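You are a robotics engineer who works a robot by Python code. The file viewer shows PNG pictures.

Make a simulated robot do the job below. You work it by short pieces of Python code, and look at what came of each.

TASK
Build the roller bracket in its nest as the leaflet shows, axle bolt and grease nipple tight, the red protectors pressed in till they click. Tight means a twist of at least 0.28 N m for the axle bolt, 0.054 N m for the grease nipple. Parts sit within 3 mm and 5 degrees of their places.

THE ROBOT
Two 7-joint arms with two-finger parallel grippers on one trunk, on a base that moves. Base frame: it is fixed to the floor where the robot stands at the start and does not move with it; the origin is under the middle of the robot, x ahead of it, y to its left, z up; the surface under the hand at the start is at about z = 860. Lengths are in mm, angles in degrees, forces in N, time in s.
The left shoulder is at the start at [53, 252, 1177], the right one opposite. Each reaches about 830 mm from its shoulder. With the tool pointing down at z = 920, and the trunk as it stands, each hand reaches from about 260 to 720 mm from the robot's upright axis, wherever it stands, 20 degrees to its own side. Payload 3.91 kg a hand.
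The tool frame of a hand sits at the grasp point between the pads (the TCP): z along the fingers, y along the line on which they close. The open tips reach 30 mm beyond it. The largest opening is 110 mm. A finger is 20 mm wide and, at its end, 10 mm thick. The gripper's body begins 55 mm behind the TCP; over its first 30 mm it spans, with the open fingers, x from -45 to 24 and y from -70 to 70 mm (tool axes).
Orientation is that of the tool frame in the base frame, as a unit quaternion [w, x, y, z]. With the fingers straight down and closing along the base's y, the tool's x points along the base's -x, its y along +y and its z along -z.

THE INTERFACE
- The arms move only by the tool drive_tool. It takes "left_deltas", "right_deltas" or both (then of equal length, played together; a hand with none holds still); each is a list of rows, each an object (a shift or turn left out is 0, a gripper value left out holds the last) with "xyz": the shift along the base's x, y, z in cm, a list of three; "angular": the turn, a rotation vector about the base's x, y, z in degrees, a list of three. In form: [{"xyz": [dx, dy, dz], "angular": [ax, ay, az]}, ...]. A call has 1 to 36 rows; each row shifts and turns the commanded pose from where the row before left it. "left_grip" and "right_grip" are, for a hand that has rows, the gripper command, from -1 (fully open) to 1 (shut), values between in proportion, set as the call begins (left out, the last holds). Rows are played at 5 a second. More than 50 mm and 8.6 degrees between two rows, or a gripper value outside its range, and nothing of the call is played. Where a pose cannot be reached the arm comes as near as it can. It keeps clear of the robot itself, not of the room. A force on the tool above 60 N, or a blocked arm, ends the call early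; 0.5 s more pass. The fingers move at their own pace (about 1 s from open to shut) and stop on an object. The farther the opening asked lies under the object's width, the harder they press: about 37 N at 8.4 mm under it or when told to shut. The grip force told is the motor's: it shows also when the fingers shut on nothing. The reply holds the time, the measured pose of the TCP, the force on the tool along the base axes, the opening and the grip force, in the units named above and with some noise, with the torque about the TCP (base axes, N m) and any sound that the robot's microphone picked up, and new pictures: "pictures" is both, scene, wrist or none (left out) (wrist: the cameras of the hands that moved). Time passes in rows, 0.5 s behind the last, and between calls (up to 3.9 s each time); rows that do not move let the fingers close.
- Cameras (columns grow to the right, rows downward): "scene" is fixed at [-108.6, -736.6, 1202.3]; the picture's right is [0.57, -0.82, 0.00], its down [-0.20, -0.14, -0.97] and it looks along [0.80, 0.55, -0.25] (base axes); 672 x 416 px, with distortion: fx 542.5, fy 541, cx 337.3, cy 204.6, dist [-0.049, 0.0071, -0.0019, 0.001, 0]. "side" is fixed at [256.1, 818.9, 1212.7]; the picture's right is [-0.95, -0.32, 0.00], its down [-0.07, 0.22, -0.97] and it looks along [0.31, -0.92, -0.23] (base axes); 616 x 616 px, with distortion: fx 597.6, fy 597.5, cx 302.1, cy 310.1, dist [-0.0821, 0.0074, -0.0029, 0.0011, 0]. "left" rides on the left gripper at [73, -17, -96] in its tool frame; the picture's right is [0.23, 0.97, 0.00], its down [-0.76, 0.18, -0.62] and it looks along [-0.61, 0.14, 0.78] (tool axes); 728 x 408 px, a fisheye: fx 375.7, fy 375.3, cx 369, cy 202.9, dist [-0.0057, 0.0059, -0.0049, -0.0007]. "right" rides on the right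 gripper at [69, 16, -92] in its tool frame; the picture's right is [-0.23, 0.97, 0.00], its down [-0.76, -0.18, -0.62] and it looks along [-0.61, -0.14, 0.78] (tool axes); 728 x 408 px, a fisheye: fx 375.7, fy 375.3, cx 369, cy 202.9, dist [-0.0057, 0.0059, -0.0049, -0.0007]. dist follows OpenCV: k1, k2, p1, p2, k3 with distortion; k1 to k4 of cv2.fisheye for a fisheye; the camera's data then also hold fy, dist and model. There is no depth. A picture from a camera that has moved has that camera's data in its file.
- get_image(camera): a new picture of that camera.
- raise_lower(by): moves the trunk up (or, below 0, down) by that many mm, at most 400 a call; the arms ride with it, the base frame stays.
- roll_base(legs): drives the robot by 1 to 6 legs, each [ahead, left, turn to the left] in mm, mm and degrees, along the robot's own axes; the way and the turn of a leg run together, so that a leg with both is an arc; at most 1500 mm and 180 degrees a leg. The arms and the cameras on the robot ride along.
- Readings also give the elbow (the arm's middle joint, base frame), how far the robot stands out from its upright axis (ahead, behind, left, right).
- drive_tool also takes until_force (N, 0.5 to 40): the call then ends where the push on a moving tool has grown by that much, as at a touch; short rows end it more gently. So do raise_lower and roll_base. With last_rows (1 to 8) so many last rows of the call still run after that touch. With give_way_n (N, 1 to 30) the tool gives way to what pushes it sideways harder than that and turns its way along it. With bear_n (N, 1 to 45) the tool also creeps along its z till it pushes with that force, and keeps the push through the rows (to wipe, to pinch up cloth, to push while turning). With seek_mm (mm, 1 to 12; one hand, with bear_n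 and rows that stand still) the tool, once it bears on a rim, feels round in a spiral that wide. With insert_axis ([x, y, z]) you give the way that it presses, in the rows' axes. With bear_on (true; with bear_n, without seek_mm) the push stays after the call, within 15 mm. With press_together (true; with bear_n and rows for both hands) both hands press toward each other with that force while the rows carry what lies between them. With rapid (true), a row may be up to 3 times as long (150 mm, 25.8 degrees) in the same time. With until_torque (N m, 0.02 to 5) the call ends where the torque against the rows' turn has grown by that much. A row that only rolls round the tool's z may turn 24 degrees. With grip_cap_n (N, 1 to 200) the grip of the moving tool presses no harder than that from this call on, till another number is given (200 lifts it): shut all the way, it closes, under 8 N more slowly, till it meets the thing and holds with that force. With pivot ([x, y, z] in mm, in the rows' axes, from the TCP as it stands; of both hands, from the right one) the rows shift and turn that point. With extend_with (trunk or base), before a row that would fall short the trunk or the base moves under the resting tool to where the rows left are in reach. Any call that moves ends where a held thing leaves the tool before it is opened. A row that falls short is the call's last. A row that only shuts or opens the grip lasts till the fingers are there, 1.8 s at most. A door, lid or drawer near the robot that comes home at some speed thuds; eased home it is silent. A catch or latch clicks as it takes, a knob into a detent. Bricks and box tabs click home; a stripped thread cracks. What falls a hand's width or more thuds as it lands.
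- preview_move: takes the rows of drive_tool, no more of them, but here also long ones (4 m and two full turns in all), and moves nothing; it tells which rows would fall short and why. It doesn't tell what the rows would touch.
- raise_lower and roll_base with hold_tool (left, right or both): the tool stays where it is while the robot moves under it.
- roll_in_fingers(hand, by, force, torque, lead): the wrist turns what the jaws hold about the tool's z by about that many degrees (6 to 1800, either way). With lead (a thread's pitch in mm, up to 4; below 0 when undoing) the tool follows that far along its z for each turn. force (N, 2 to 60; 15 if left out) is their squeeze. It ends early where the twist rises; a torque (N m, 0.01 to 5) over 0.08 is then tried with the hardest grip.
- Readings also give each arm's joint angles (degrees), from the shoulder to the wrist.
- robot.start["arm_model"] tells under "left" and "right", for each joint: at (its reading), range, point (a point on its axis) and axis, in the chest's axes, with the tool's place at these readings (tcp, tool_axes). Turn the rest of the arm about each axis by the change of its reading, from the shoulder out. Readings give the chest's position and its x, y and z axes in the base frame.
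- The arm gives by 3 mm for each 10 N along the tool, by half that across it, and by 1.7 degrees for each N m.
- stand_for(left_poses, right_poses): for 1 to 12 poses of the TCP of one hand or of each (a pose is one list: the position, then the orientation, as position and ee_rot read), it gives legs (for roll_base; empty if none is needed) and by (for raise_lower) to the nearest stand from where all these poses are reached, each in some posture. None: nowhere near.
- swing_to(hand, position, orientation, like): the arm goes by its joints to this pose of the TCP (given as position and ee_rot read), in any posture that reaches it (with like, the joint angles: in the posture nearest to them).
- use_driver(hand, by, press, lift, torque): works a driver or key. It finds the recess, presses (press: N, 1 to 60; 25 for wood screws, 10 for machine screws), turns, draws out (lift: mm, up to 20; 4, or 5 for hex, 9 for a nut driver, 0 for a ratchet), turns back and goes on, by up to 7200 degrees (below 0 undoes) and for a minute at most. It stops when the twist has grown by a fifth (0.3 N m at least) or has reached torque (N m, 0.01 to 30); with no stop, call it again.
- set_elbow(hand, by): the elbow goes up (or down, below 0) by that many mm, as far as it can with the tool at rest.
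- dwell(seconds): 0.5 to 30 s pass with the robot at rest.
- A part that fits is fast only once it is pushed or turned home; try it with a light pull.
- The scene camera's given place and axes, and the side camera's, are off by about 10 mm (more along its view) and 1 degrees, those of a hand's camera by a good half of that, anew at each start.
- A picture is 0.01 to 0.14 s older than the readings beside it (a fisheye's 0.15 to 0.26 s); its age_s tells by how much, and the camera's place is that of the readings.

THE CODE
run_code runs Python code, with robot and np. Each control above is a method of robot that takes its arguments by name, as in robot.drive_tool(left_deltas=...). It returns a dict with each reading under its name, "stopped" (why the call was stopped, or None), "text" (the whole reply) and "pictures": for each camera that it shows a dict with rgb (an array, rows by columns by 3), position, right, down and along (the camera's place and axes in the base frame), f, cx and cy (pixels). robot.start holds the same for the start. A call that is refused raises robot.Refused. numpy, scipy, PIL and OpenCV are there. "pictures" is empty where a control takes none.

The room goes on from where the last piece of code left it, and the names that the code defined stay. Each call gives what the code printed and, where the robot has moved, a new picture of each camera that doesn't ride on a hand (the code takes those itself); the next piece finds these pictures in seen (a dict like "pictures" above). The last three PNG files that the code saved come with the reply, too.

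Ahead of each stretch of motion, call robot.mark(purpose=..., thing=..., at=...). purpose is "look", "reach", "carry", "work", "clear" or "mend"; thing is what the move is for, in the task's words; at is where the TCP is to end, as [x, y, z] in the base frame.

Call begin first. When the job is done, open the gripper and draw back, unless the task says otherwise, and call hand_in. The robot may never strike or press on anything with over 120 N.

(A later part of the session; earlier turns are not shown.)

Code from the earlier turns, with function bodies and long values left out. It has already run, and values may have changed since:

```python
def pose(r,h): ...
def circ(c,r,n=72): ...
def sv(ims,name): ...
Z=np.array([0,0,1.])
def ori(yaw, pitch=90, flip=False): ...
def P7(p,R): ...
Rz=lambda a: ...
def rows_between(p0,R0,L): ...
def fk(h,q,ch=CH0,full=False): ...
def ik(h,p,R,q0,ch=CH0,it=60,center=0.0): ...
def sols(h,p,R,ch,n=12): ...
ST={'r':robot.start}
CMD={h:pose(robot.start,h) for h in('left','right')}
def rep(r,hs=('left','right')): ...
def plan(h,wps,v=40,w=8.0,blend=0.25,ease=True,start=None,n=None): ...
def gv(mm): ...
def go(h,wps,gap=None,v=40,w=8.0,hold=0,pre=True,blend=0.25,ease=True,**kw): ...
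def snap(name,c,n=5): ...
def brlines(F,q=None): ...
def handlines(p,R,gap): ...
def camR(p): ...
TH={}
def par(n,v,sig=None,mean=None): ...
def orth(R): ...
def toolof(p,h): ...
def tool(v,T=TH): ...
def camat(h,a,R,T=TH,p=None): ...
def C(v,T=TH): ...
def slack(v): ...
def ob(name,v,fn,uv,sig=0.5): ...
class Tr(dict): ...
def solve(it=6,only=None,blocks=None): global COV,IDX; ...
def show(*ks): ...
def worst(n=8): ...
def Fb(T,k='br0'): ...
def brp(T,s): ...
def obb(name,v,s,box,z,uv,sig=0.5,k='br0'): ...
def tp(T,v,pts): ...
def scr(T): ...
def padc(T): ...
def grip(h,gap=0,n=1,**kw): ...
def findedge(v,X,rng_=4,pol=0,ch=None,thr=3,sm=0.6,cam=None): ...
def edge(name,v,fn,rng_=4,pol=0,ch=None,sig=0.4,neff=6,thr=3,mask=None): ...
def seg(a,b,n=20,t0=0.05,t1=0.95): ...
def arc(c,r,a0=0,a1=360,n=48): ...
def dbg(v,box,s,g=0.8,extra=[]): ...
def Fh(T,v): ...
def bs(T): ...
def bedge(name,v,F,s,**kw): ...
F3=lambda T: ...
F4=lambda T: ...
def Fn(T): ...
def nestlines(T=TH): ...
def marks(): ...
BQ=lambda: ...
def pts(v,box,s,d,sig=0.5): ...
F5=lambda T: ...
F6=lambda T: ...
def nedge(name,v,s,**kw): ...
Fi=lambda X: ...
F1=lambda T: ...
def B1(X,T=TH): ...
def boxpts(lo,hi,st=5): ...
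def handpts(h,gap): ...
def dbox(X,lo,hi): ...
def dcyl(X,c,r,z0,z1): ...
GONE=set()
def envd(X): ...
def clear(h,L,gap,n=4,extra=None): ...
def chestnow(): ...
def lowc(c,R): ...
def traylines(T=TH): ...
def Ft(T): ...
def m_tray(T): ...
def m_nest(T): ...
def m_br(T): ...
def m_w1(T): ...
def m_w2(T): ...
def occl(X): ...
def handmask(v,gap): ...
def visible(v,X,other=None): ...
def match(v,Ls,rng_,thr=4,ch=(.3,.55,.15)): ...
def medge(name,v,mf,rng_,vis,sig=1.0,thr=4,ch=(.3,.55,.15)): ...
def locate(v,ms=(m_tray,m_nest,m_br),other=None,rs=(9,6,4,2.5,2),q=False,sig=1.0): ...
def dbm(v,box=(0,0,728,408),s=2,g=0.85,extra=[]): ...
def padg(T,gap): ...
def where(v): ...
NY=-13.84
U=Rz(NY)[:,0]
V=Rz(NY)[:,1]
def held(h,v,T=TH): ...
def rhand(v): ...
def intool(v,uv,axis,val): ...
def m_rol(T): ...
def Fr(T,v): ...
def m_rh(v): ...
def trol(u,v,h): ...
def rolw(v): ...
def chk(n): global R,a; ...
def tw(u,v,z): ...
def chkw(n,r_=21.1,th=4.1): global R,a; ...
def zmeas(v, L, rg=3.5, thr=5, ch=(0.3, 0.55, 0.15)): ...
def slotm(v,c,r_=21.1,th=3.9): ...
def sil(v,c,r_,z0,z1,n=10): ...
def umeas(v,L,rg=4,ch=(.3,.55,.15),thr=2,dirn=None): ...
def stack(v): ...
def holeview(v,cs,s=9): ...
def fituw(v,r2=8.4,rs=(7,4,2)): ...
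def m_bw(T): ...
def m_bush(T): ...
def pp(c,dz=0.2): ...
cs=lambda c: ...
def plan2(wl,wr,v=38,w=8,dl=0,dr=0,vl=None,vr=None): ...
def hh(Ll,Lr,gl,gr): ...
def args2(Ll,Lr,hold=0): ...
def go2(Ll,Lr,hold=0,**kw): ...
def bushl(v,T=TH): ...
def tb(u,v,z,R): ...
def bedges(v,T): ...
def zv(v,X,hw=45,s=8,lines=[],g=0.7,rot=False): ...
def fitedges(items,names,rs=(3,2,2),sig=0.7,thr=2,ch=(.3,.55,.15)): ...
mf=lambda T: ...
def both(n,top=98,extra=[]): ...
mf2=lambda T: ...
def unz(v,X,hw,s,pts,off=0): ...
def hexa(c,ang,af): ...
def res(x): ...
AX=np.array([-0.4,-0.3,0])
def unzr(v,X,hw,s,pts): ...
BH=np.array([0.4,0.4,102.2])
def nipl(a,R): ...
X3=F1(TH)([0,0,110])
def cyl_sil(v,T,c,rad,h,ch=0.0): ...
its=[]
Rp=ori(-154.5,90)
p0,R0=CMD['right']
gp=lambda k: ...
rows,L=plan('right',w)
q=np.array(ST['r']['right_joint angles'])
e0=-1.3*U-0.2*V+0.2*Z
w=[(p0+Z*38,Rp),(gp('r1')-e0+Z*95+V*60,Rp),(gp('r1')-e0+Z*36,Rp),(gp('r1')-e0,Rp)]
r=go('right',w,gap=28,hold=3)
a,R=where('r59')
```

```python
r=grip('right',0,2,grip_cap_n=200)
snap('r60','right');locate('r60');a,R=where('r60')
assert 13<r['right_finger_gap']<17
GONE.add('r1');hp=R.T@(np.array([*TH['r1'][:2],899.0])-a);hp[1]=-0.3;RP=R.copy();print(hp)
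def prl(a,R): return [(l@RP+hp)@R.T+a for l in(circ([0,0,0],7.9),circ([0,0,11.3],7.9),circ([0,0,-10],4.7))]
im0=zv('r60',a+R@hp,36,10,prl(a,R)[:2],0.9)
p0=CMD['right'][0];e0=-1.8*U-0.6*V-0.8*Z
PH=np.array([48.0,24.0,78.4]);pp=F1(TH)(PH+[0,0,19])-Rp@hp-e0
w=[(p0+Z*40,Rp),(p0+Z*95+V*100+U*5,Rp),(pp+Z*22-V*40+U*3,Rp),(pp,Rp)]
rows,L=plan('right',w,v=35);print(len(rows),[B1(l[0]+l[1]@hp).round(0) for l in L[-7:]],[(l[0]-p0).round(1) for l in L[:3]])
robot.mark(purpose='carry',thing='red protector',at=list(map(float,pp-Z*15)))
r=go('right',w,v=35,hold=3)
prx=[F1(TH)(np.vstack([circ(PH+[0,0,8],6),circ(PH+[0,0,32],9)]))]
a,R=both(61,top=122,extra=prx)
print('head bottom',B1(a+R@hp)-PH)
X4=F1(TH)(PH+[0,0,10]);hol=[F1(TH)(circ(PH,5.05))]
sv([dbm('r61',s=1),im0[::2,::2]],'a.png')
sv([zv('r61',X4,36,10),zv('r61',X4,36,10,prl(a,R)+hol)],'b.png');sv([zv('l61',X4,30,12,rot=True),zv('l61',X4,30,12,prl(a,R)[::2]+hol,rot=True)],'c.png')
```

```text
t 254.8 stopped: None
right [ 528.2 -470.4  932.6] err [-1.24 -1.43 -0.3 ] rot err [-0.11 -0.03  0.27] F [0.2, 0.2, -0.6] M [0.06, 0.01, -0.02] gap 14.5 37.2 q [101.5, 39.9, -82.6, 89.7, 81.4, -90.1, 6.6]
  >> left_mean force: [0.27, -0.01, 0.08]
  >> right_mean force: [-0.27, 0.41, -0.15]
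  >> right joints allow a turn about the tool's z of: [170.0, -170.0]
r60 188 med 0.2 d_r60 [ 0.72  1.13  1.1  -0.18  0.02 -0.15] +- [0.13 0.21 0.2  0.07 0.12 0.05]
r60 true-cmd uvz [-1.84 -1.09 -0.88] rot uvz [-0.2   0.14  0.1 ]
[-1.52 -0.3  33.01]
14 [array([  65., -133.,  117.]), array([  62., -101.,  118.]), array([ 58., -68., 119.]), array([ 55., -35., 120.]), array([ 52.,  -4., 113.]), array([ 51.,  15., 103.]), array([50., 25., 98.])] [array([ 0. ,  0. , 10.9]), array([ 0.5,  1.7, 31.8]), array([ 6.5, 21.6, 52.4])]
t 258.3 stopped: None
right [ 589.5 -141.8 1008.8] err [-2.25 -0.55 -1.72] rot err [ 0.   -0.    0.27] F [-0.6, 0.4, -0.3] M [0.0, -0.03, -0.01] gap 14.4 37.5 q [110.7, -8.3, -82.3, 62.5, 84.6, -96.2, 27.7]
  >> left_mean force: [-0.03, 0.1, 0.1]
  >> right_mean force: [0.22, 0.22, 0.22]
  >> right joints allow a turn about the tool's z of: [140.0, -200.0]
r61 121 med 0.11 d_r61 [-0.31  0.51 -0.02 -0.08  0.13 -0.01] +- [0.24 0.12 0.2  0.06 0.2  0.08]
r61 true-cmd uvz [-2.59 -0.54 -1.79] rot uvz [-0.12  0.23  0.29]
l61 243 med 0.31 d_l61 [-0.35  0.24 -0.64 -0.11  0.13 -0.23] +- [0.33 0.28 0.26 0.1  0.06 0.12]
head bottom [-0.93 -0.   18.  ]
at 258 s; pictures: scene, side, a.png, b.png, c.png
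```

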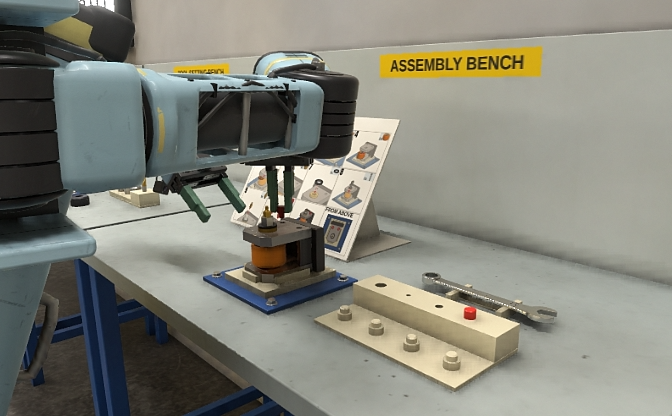

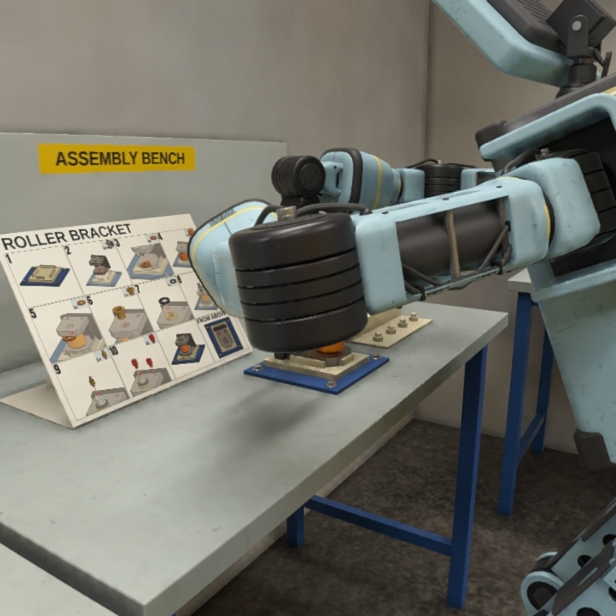

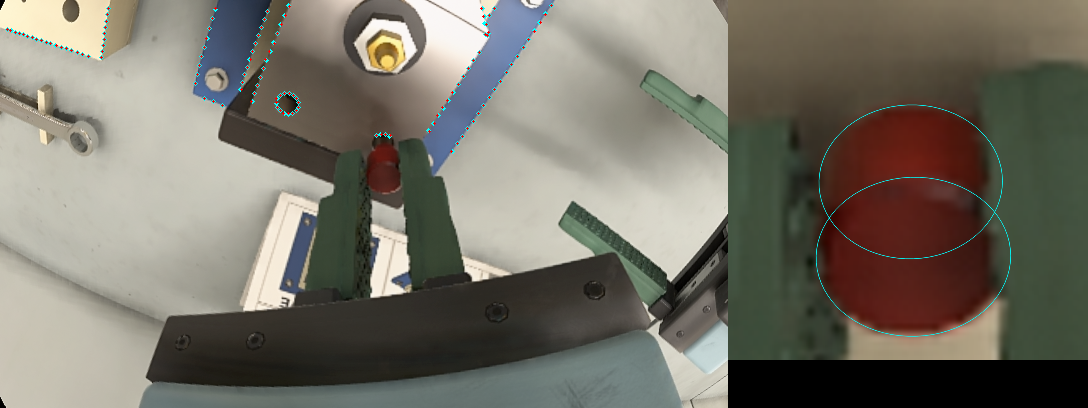

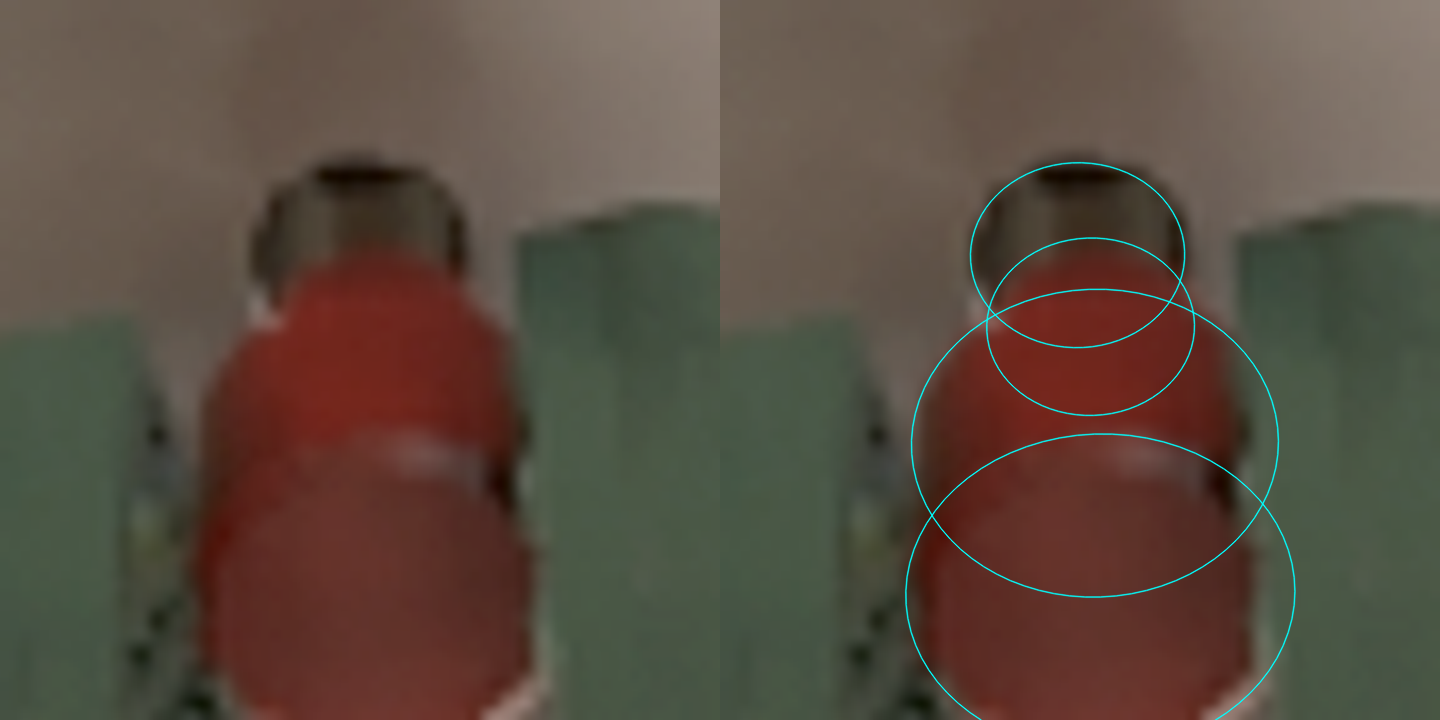

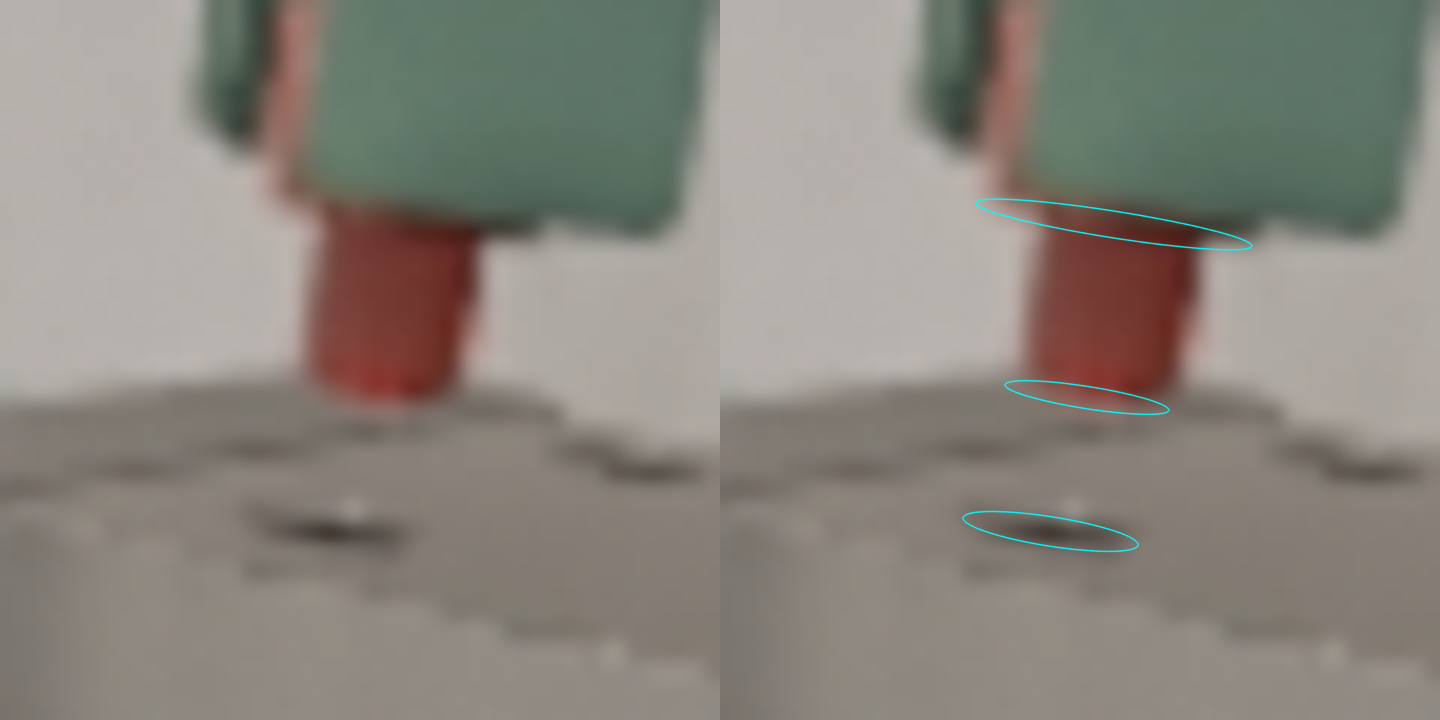

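```python
p0=CMD['right'][0]
r=go('right',[(p0+0.8*U+0.5*V-6*Z,Rp)],v=8,hold=3)
prx=[F1(TH)(np.vstack([circ(PH+[0,0,0],6),circ(PH+[0,0,26],9)]))]
a,R=both(62,top=122,extra=prx)
print('head bottom',B1(a+R@hp)-PH)
sv([zv('r62',X4,36,10),zv('r62',X4,36,10,prl(a,R)+hol)],'b.png');sv([zv('l62',X4,30,12,rot=True),zv('l62',X4,30,12,prl(a,R)[::2]+hol,rot=True)],'c.png')
```

```text
t 259.6 stopped: None
right [ 590.4 -141.7 1003. ] err [-2.25 -0.74 -1.52] rot err [-0.11 -0.03  0.27] F [-0.6, 0.5, 0.3] M [-0.02, -0.04, 0.0] gap 14.4 37.0 q [110.3, -8.5, -82.5, 62.2, 84.3, -95.8, 27.5]
  >> left_mean force: [0.05, 0.26, -0.17]
  >> right_mean force: [-0.14, -0.02, -0.04]
  >> right joints allow a turn about the tool's z of: [140.0, -200.0]
r62 114 med 0.2 d_r62 [ 0.89 -0.86  2.26 -0.01  0.19  0.02] +- [0.24 0.12 0.19 0.06 0.2  0.08]
r62 true-cmd uvz [-2.67 -0.73 -0.28] rot uvz [-0.09  0.26  0.27]
l62 224 med 0.3 d_l62 [-0.36  0.   -0.65 -0.05  0.13 -0.23] +- [0.33 0.29 0.27 0.1  0.06 0.12]
head bottom [-0.23  0.32 13.51]
at 260 s; pictures: scene, side, b.png, c.png
```

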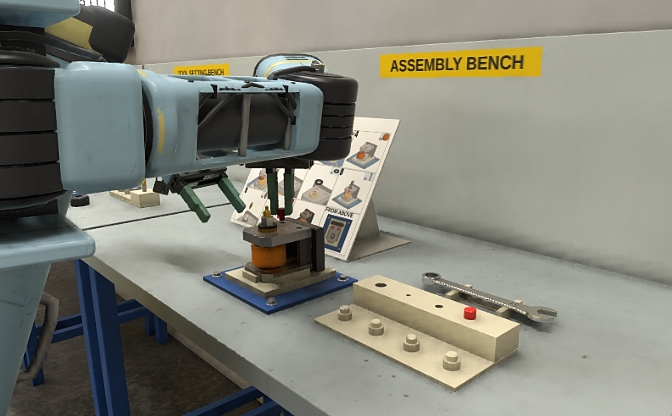

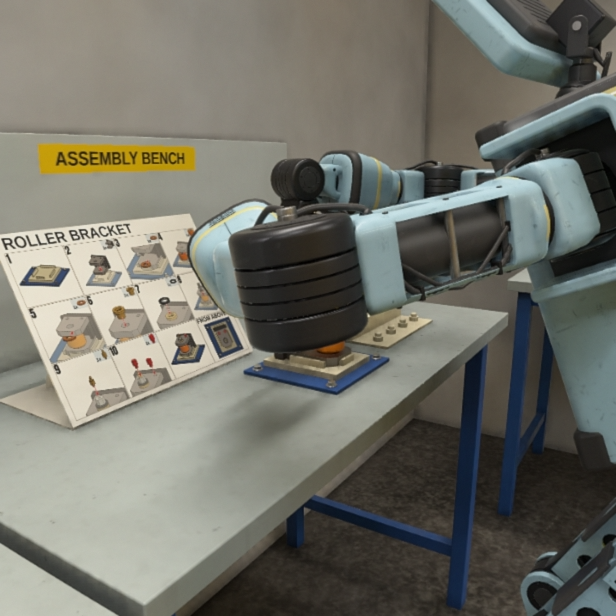

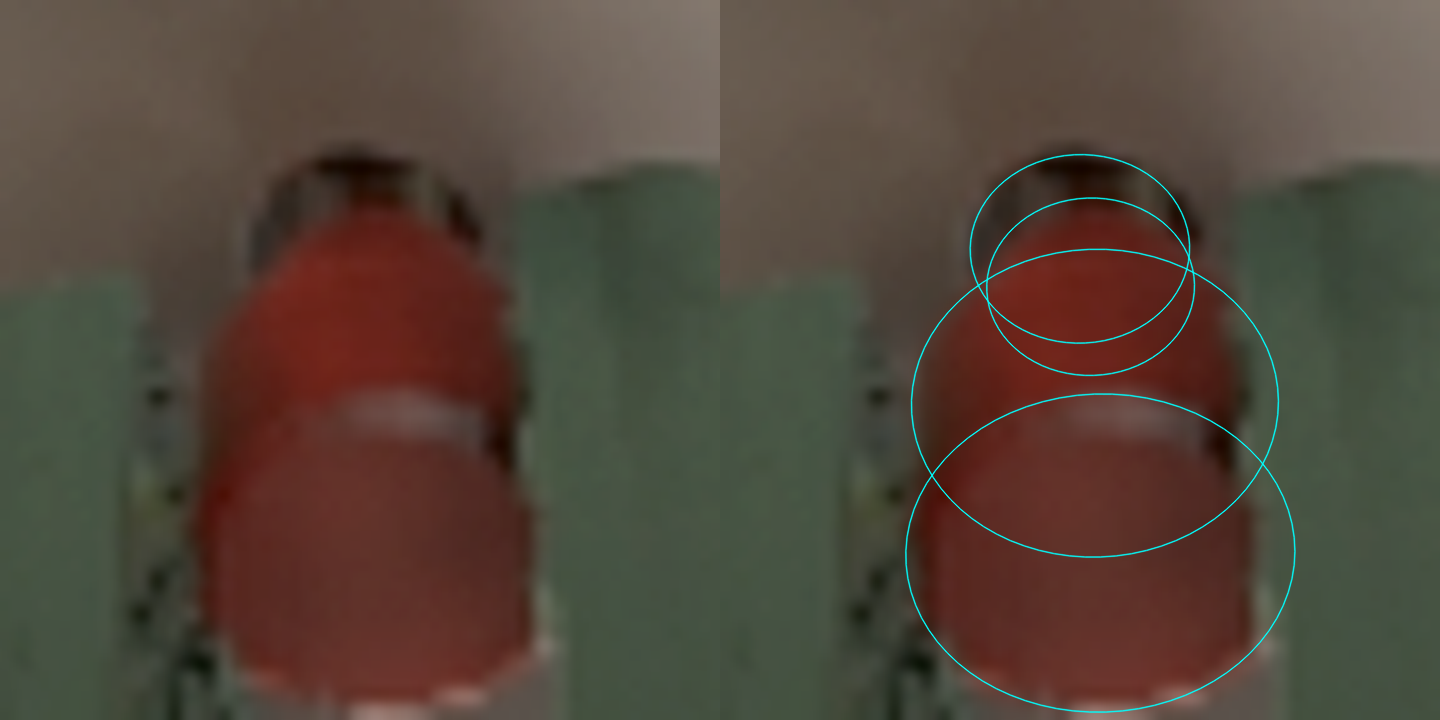

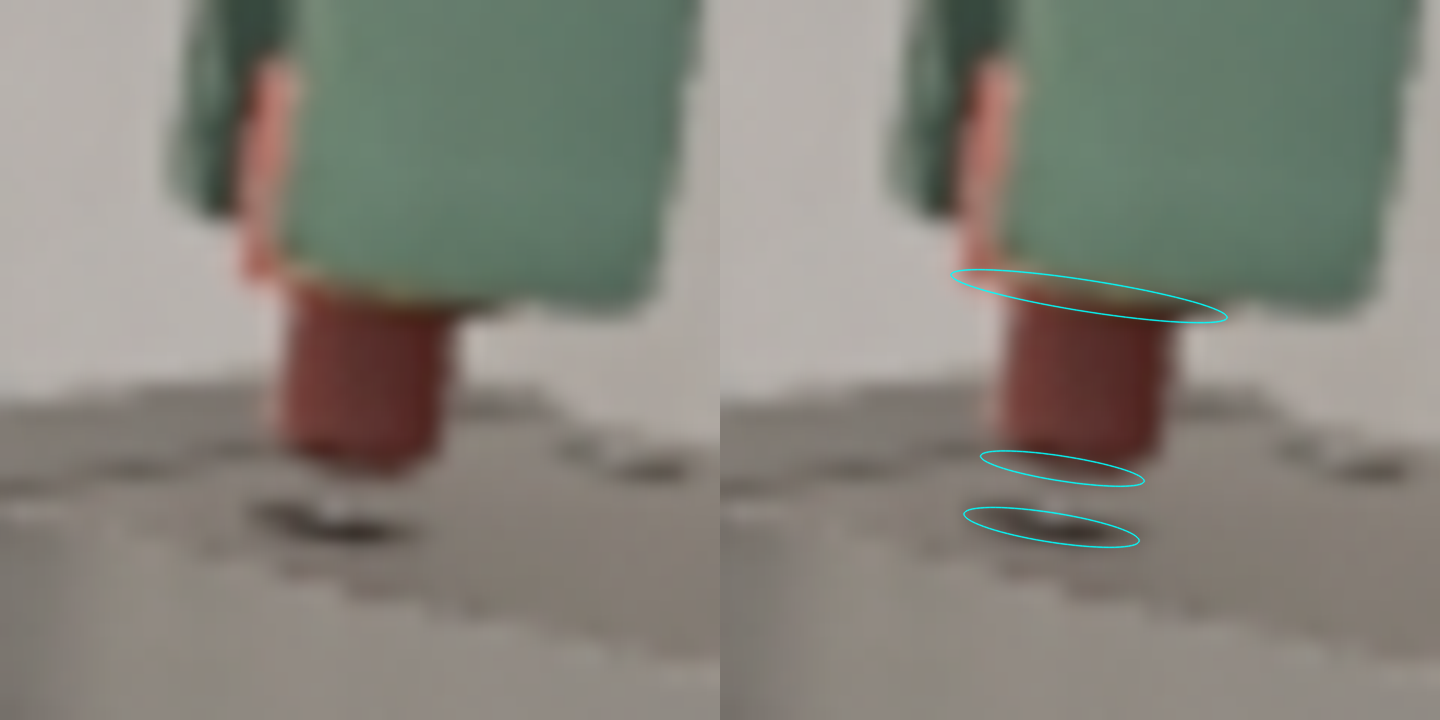

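```python
def ease_in(c,zs,R_,f):
    p0=CMD['right'][0];L=[(p0+c-z*Z,R_) for z in np.cumsum(zs)]
    rows=rows_between(p0,R_,L)+[{'xyz':[0,0,0]}]*2
    r=robot.drive_tool(right_deltas=rows,until_force=f);CMD['right']=L[-1];rep(r,['right'])
    if r['stopped']: CMD['right']=(np.array([*L[-1][0][:2],r['right_position'][2]+1.0]),R_)
    return r
r=ease_in(0.7*U,[1.0]+[1.8]*8,Rp,5)
a,R=both(63,top=122,extra=prx)
print('head bottom',B1(a+R@hp)-PH)
sv([zv('r63',X4,36,10,prl(a,R)[:2]),zv('l63',X4,30,12,rot=True)],'c.png')
```

```text
t 262.1 stopped: stopped in row 10 (right hand): the force on the tool changed by as much as was asked; the commanded pose now lies on the row's line, as far along as the tool got
right [ 589.8 -142.3  990.1] err [-3.53 -1.18  0.98] rot err [-0.25  0.06  0.27] F [-2.1, -0.9, 1.1] M [-0.04, 0.02, -0.01] gap 14.7 37.8 q [109.0, -8.6, -83.2, 61.9, 83.3, -95.0, 27.3]
  >> right joints allow a turn about the tool's z of: [140.0, -200.0]
  >> heard: snap
  >> stopped in row 10 (right hand): the force on the tool changed by as much as was asked; the commanded pose now lies on the row's line, as far along as the tool got
r63 113 med 0.18 d_r63 [ 0.12  1.08  1.11 -0.08  0.09  0.01] +- [0.2  0.1  0.17 0.06 0.19 0.09]
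r63 true-cmd uvz [-2.98 -0.9  -0.61] rot uvz [-0.22  0.2   0.2 ]
l63 208 med 0.34 d_l63 [-0.33  0.48 -1.07 -0.25  0.14 -0.19] +- [0.33 0.32 0.26 0.11 0.06 0.12]
head bottom [ 0.2   0.08 -0.24]
at 262 s; pictures: scene, side, c.png
```

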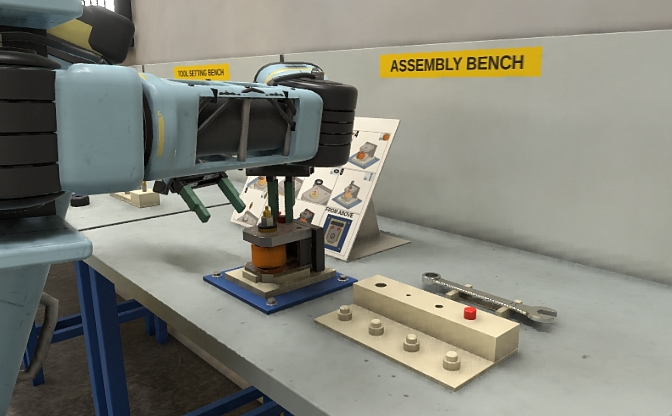

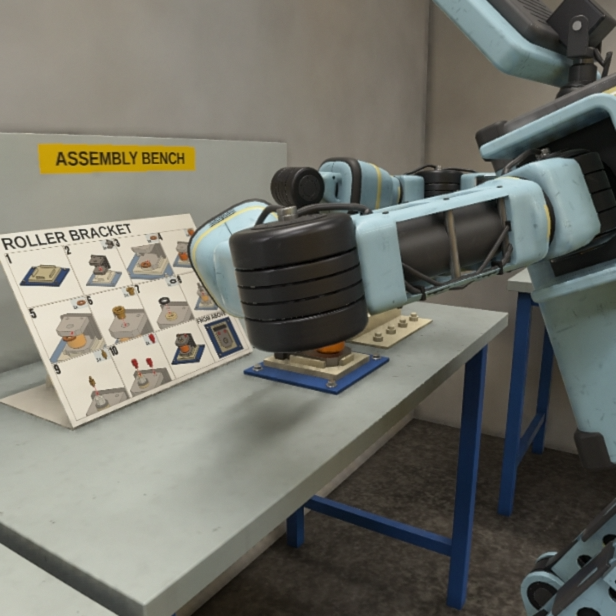

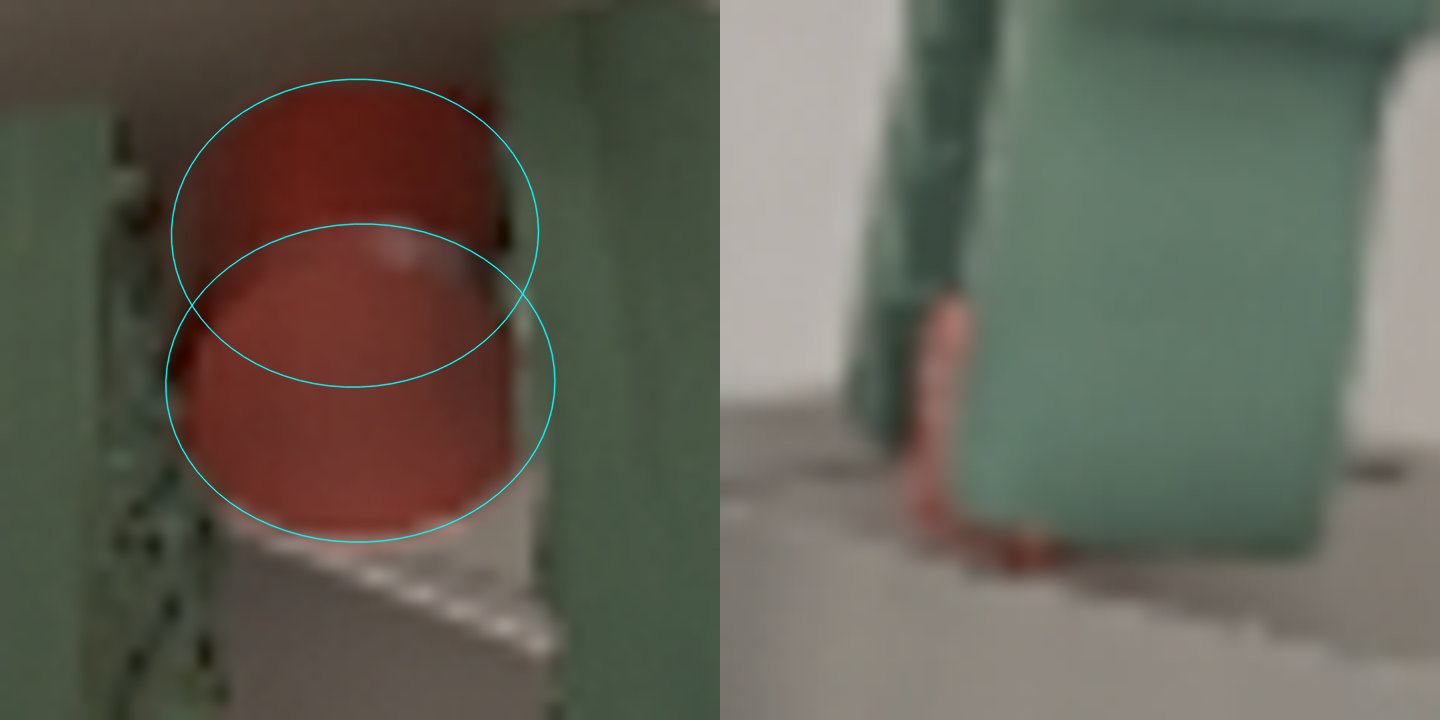

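```python
p0=CMD['right'][0]
robot.mark(purpose='work',thing='red protector',at=list(map(float,p0+1.3*Z)))
r=go('right',[(p0+1.3*Z,Rp)],v=2,hold=3)
a,R=both(64,top=122,extra=prx)
print('head bottom',B1(a+R@hp)-PH)
sv([zv('r64',X4,36,10,prl(a,R)[:2]),zv('l64',X4,30,12,rot=True)],'c.png')
```

```text
t 263.2 stopped: None
right [ 589.8 -142.3  990.1] err [-3.53 -1.18 -2.3 ] rot err [-0.25  0.06  0.27] F [-2.1, -1.3, -2.9] M [-0.07, 0.0, -0.01] gap 14.7 37.1 q [109.0, -8.6, -83.2, 62.0, 83.3, -95.0, 27.3]
  >> left_mean force: [0.41, -0.16, 0.3]
  >> right_mean force: [-2.63, -1.4, -3.69]
  >> right joints allow a turn about the tool's z of: [140.0, -200.0]
r64 114 med 0.19 d_r64 [ 0.09  1.02  1.26 -0.04  0.14  0.04] +- [0.2  0.1  0.17 0.06 0.19 0.09]
r64 true-cmd uvz [-2.97 -0.93 -1.81] rot uvz [-0.25  0.29  0.23]
l64 204 med 0.29 d_l64 [-0.25  0.34 -0.87 -0.21  0.17 -0.2 ] +- [0.33 0.33 0.27 0.11 0.06 0.12]
head bottom [ 0.17  0.03 -0.14]
at 263 s; pictures: scene, side, c.png
```

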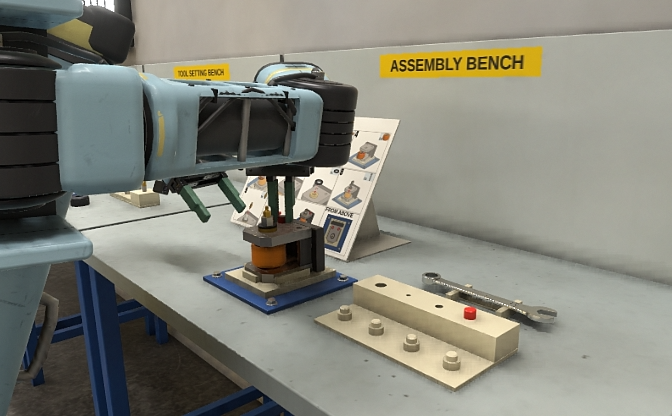

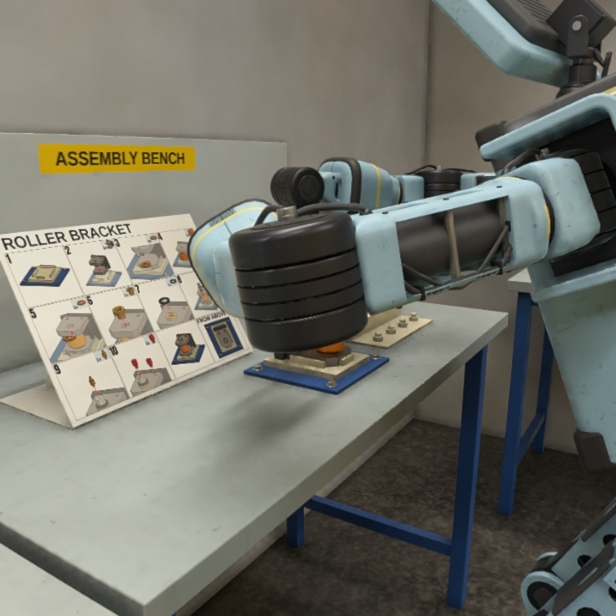

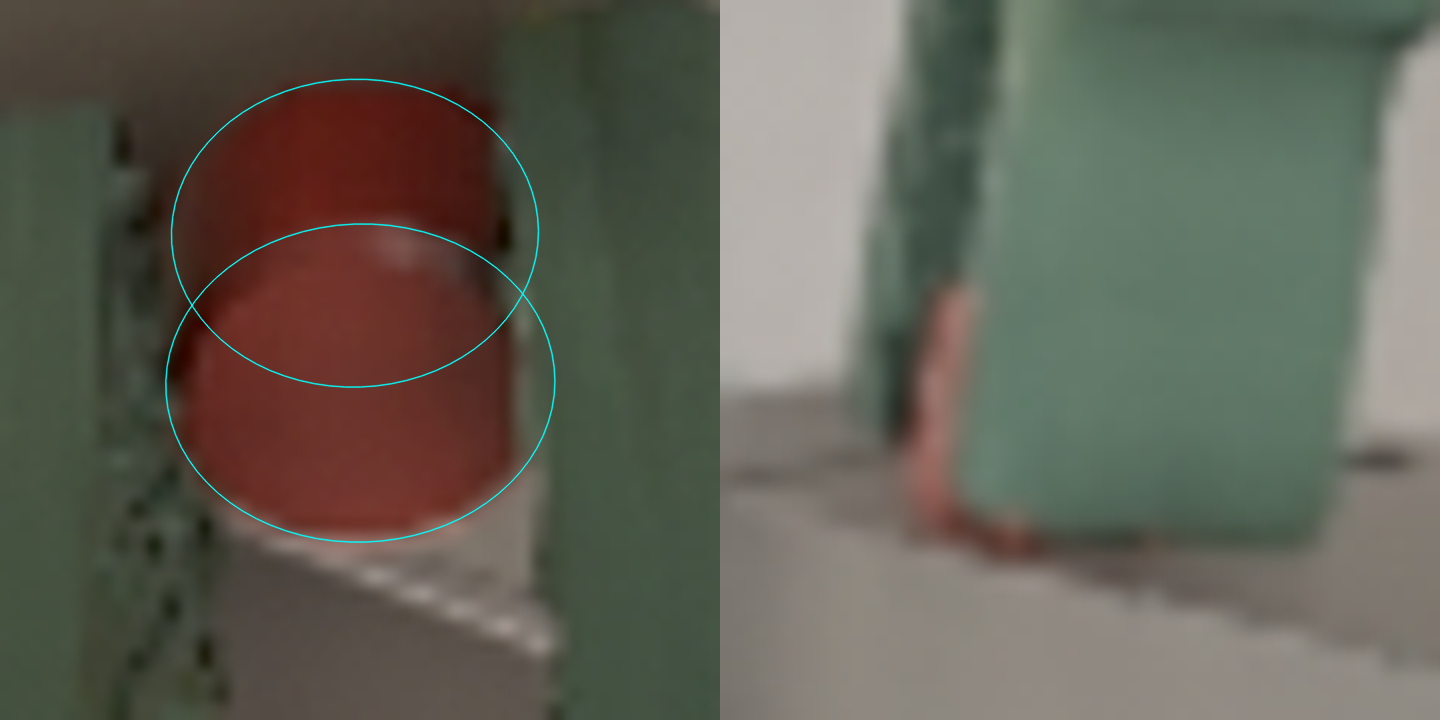

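```python
robot.mark(purpose='clear',thing='red protector',at=list(map(float,CMD['right'][0])))
r=grip('right',28,1)
p0=CMD['right'][0];e0=-1.9*U-1.4*V-1.2*Z
w=[(p0+Z*48,Rp),(gp('r2')-e0+Z*90+V*70,Rp),(gp('r2')-e0+Z*36,Rp),(gp('r2')-e0,Rp)]
rows,L=plan('right',w);print(len(rows),[B1(l[0]+30*l[1][:,2]).round(0) for l in L[:5]])
robot.mark(purpose='reach',thing='red protector',at=list(map(float,gp('r2'))))
r=go('right',w,hold=3)
snap('r65','right');snap('l65','left')
locate('r65');a,R=where('r65');print('tcp-goal uvz',(a-gp('r2'))@Rz(NY),'tool',(a-gp('r2'))@R)
locate('l65',other=rhand('r65')+[F1(TH)(np.vstack([circ([0,0,78],16),circ([0,0,122],16)]))]+prx)
sv([dbm('r65',s=1),zv('r65',TH['r2'],45,6,cyl_sil('r65',TH,TH['r2'],7.8,11.8,.5),0.9)],'a.png');sv([zv('l65',X4,30,12,[],rot=True),zv('l65',X4,30,12,[F1(TH)(circ(PH+[0,0,z],7.9)) for z in(0,12)],rot=True)],'b.png')
```

```text
t 264.2 stopped: None
right [ 589.7 -142.1  990.1] err [-3.63 -0.98 -2.3 ] rot err [-0.09 -0.14  0.27] F [0.6, 0.7, 0.6] M [0.0, 0.0, 0.0] gap 28.7 0.0 q [109.0, -8.4, -83.1, 62.4, 83.1, -94.9, 27.5]
  >> left_mean force: [-0.06, -0.14, -0.1]
  >> right_mean force: [-0.4, 0.17, -0.07]
  >> right joints allow a turn about the tool's z of: [140.0, -200.0]
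15 [array([50., 24., 96.]), array([ 50.,  23., 119.]), array([ 51.,  -2., 130.]), array([ 53., -40., 128.]), array([ 56., -77., 126.])]
t 268.0 stopped: None
right [ 515.7 -517.1  937.5] err [-2.55 -0.45  3.2 ] rot err [-0.09 -0.14  0.27] F [0.1, 0.5, 0.8] M [0.0, 0.0, 0.02] gap 28.7 0.1 q [100.3, 45.1, -80.3, 89.3, 81.2, -90.8, 0.7]
  >> left_mean force: [0.13, 0.32, 0.05]
  >> right_mean force: [0.2, 0.28, 0.27]
  >> right joints allow a turn about the tool's z of: [170.0, -170.0]
r65 168 med 0.1 d_r65 [ 0.75  0.35  1.66 -0.03 -0.05 -0.11] +- [0.23 0.18 0.4  0.1  0.16 0.06]
r65 true-cmd uvz [-3.33 -1.11  2.13] rot uvz [-0.16 -0.01  0.12]
tcp-goal uvz [-1.43  0.29  3.33] tool [ 0.93  1.13 -3.33]
l65 223 med 0.31 d_l65 [-0.29  0.76 -0.53 -0.16  0.07 -0.21] +- [0.33 0.3  0.27 0.1  0.06 0.12]
at 268 s; pictures: scene, side, a.png, b.png
```

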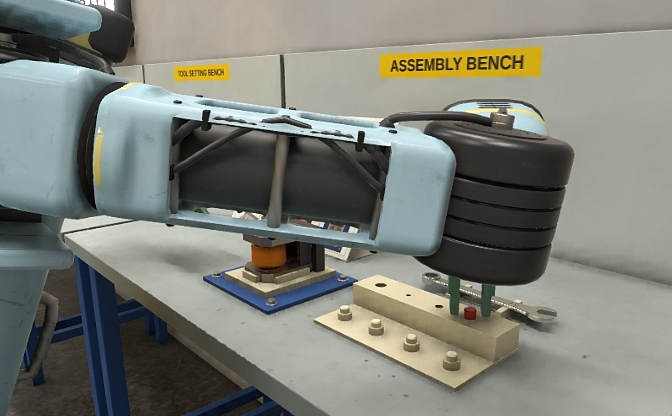

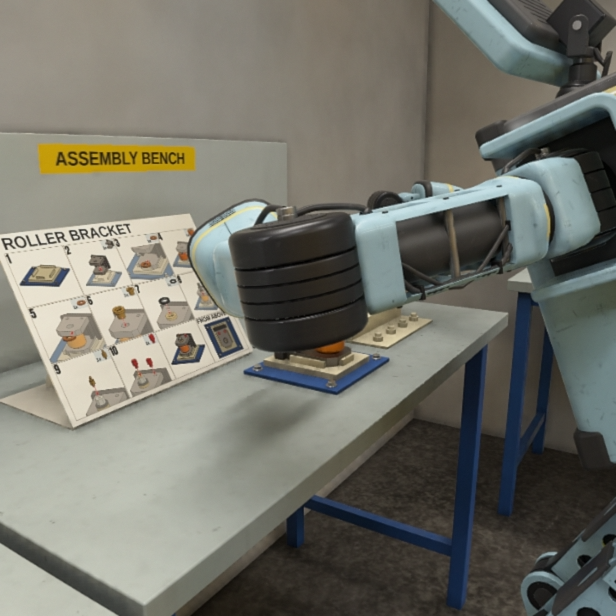

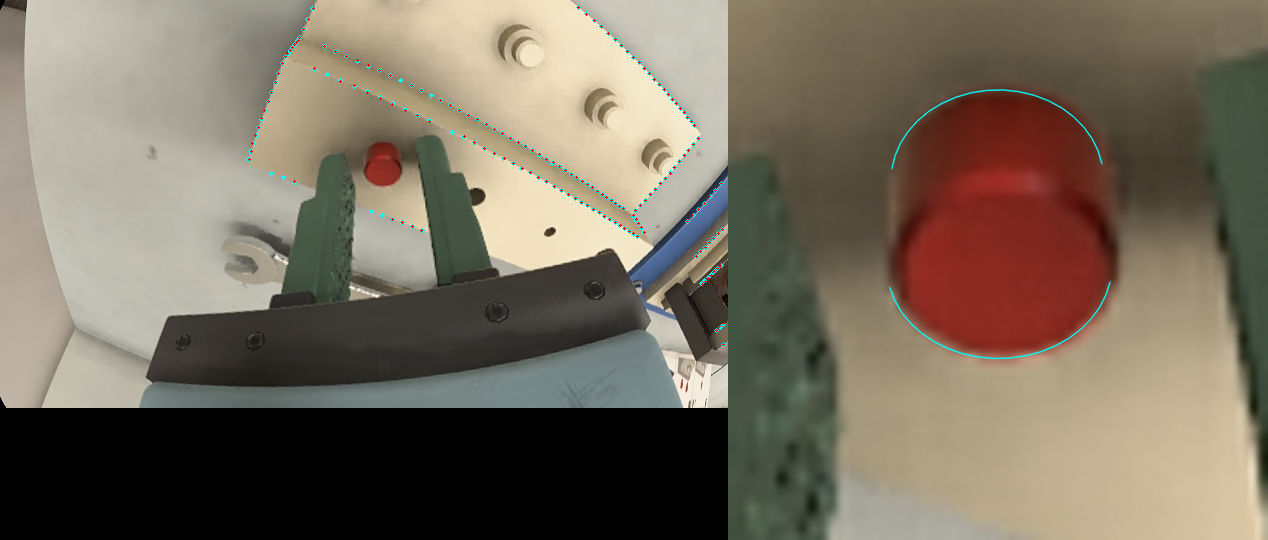

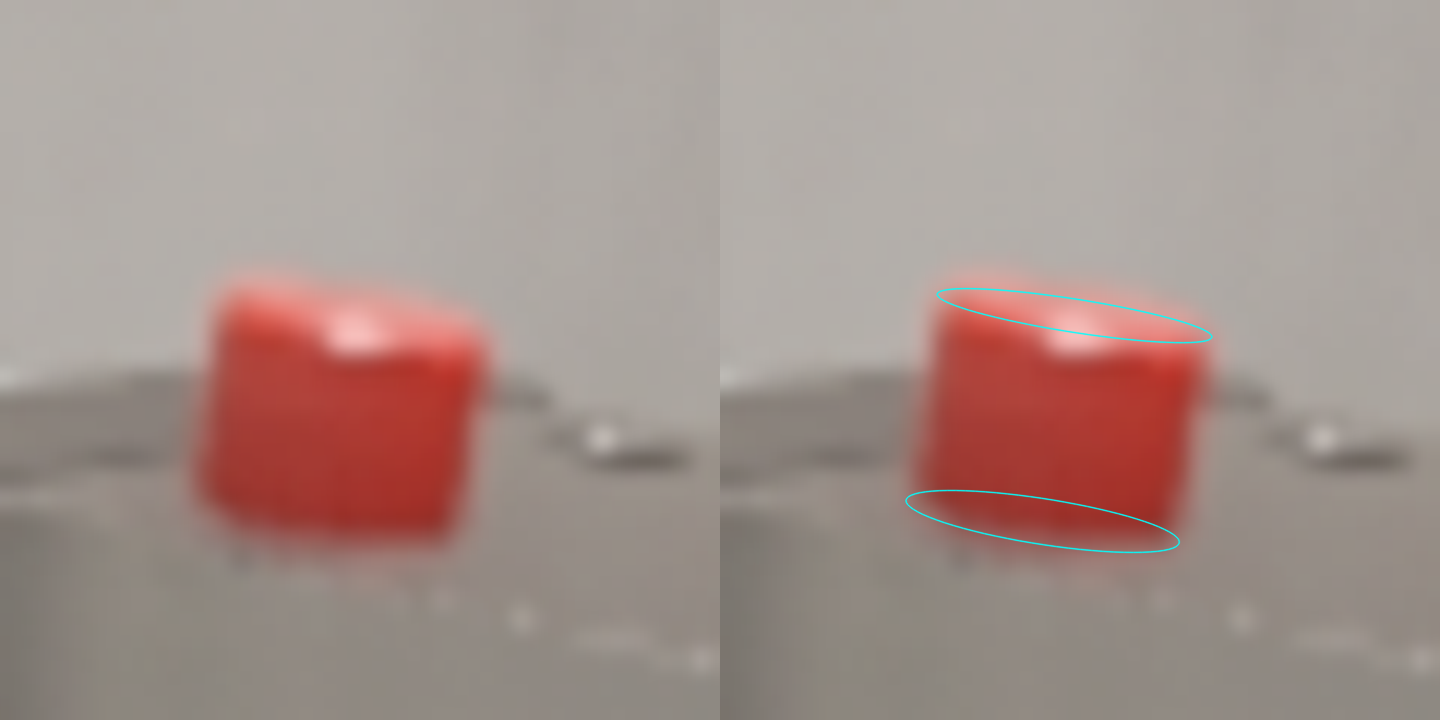

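```python
p0=CMD['right'][0]
r=go('right',[(p0+1.1*U-0.3*V-3.3*Z,Rp)],gap=22,v=12)
r=grip('right',0,2)
snap('r66','right');locate('r66');a,R=where('r66');ee=a-CMD['right'][0]
assert 13<r['right_finger_gap']<17
GONE.add('r2');hp=R.T@(np.array([*TH['r2'][:2],899.0])-a);print(hp);hp[1]=-0.3;RP=R.copy()
assert 31.5<hp[2]<37
im0=zv('r66',a+R@hp,36,10,prl(a,R)[:2],0.9)
p0=CMD['right'][0];e0=ee-0.8*U+0.4*V-0.5*Z
PH1=PH.copy();prx1=list(prx);PH=np.array([48.0,-24.0,78.4]);pp=F1(TH)(PH+[0,0,17.5])-Rp@hp-e0
w=[(p0+Z*40,Rp),(p0+Z*92+V*100+U*5,Rp),(pp+Z*22-V*35+U*3,Rp),(pp,Rp)]
robot.mark(purpose='carry',thing='red protector',at=list(map(float,pp-Z*17)))
r=go('right',w,v=35,hold=3)
prx=prx1+[F1(TH)(np.vstack([circ(PH+[0,0,6],6),circ(PH+[0,0,30],9)]))]
a,R=both(67,top=122,extra=prx)
print('head bottom',B1(a+R@hp)-PH)
X4=F1(TH)(PH+[0,0,10]);hol=[F1(TH)(circ(PH,5.05))]
sv([dbm('r67',s=1),im0[::2,::2]],'a.png')
sv([zv('r67',X4,36,10),zv('r67',X4,36,10,prl(a,R)+hol)],'b.png');sv([zv('l67',X4,30,12,rot=True),zv('l67',X4,30,12,prl(a,R)[::2]+hol,rot=True)],'c.png')
```

```text
t 268.8 stopped: None
right [ 517.5 -517.9  934.1] err [-1.75 -0.7   3.1 ] rot err [-0.09 -0.14  0.27] F [0.0, -1.0, -0.1] M [-0.01, 0.0, 0.0] gap 22.4 0.1 q [100.0, 44.9, -80.4, 88.8, 81.0, -90.5, 0.4]
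  >> right joints allow a turn about the tool's z of: [170.0, -170.0]
t 269.6 stopped: None
right [ 517.5 -518.   933.9] err [-1.75 -0.8   2.9 ] rot err [-0.09 -0.14  0.27] F [0.4, -1.0, -0.3] M [0.03, 0.0, 0.01] gap 13.8 36.9 q [100.0, 44.9, -80.4, 88.8, 81.0, -90.5, 0.4]
  >> left_mean force: [0.08, -0.05, -0.08]
  >> right_mean force: [-0.28, -0.05, 0.22]
  >> right joints allow a turn about the tool's z of: [170.0, -170.0]
r66 166 med 0.1 d_r66 [ 0.92  0.17 -0.17 -0.14 -0.06 -0.12] +- [0.21 0.17 0.4  0.1  0.15 0.06]
r66 true-cmd uvz [-2.85 -0.9   2.19] rot uvz [-0.17  0.01  0.14]
[-0.23 -0.28 34.19]
t 273.1 stopped: None
right [ 580.3 -189.4 1006.8] err [-2.85 -1.57 -0.91] rot err [-0.09 -0.14  0.27] F [-0.5, 0.7, 0.3] M [0.02, 0.0, -0.02] gap 13.8 37.1 q [109.2, 0.0, -80.8, 71.6, 83.5, -97.6, 28.2]
  >> left_mean force: [-0.02, 0.03, -0.17]
  >> right_mean force: [-0.02, 0.06, -0.06]
  >> right joints allow a turn about the tool's z of: [150.0, -200.0]
r67 160 med 0.38 d_r67 [-0.13 -0.51  0.78  0.09 -0.03 -0.02] +- [0.19 0.14 0.2  0.07 0.12 0.05]
r67 true-cmd uvz [-2.67 -1.44 -1.91] rot uvz [-0.02  0.01  0.25]
l67 220 med 0.31 d_l67 [-0.35  0.43 -0.62 -0.14  0.07 -0.23] +- [0.33 0.3  0.27 0.1  0.06 0.12]
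head bottom [ 0.97 -0.95 13.9 ]
at 273 s; pictures: scene, side, a.png, b.png, c.png
```

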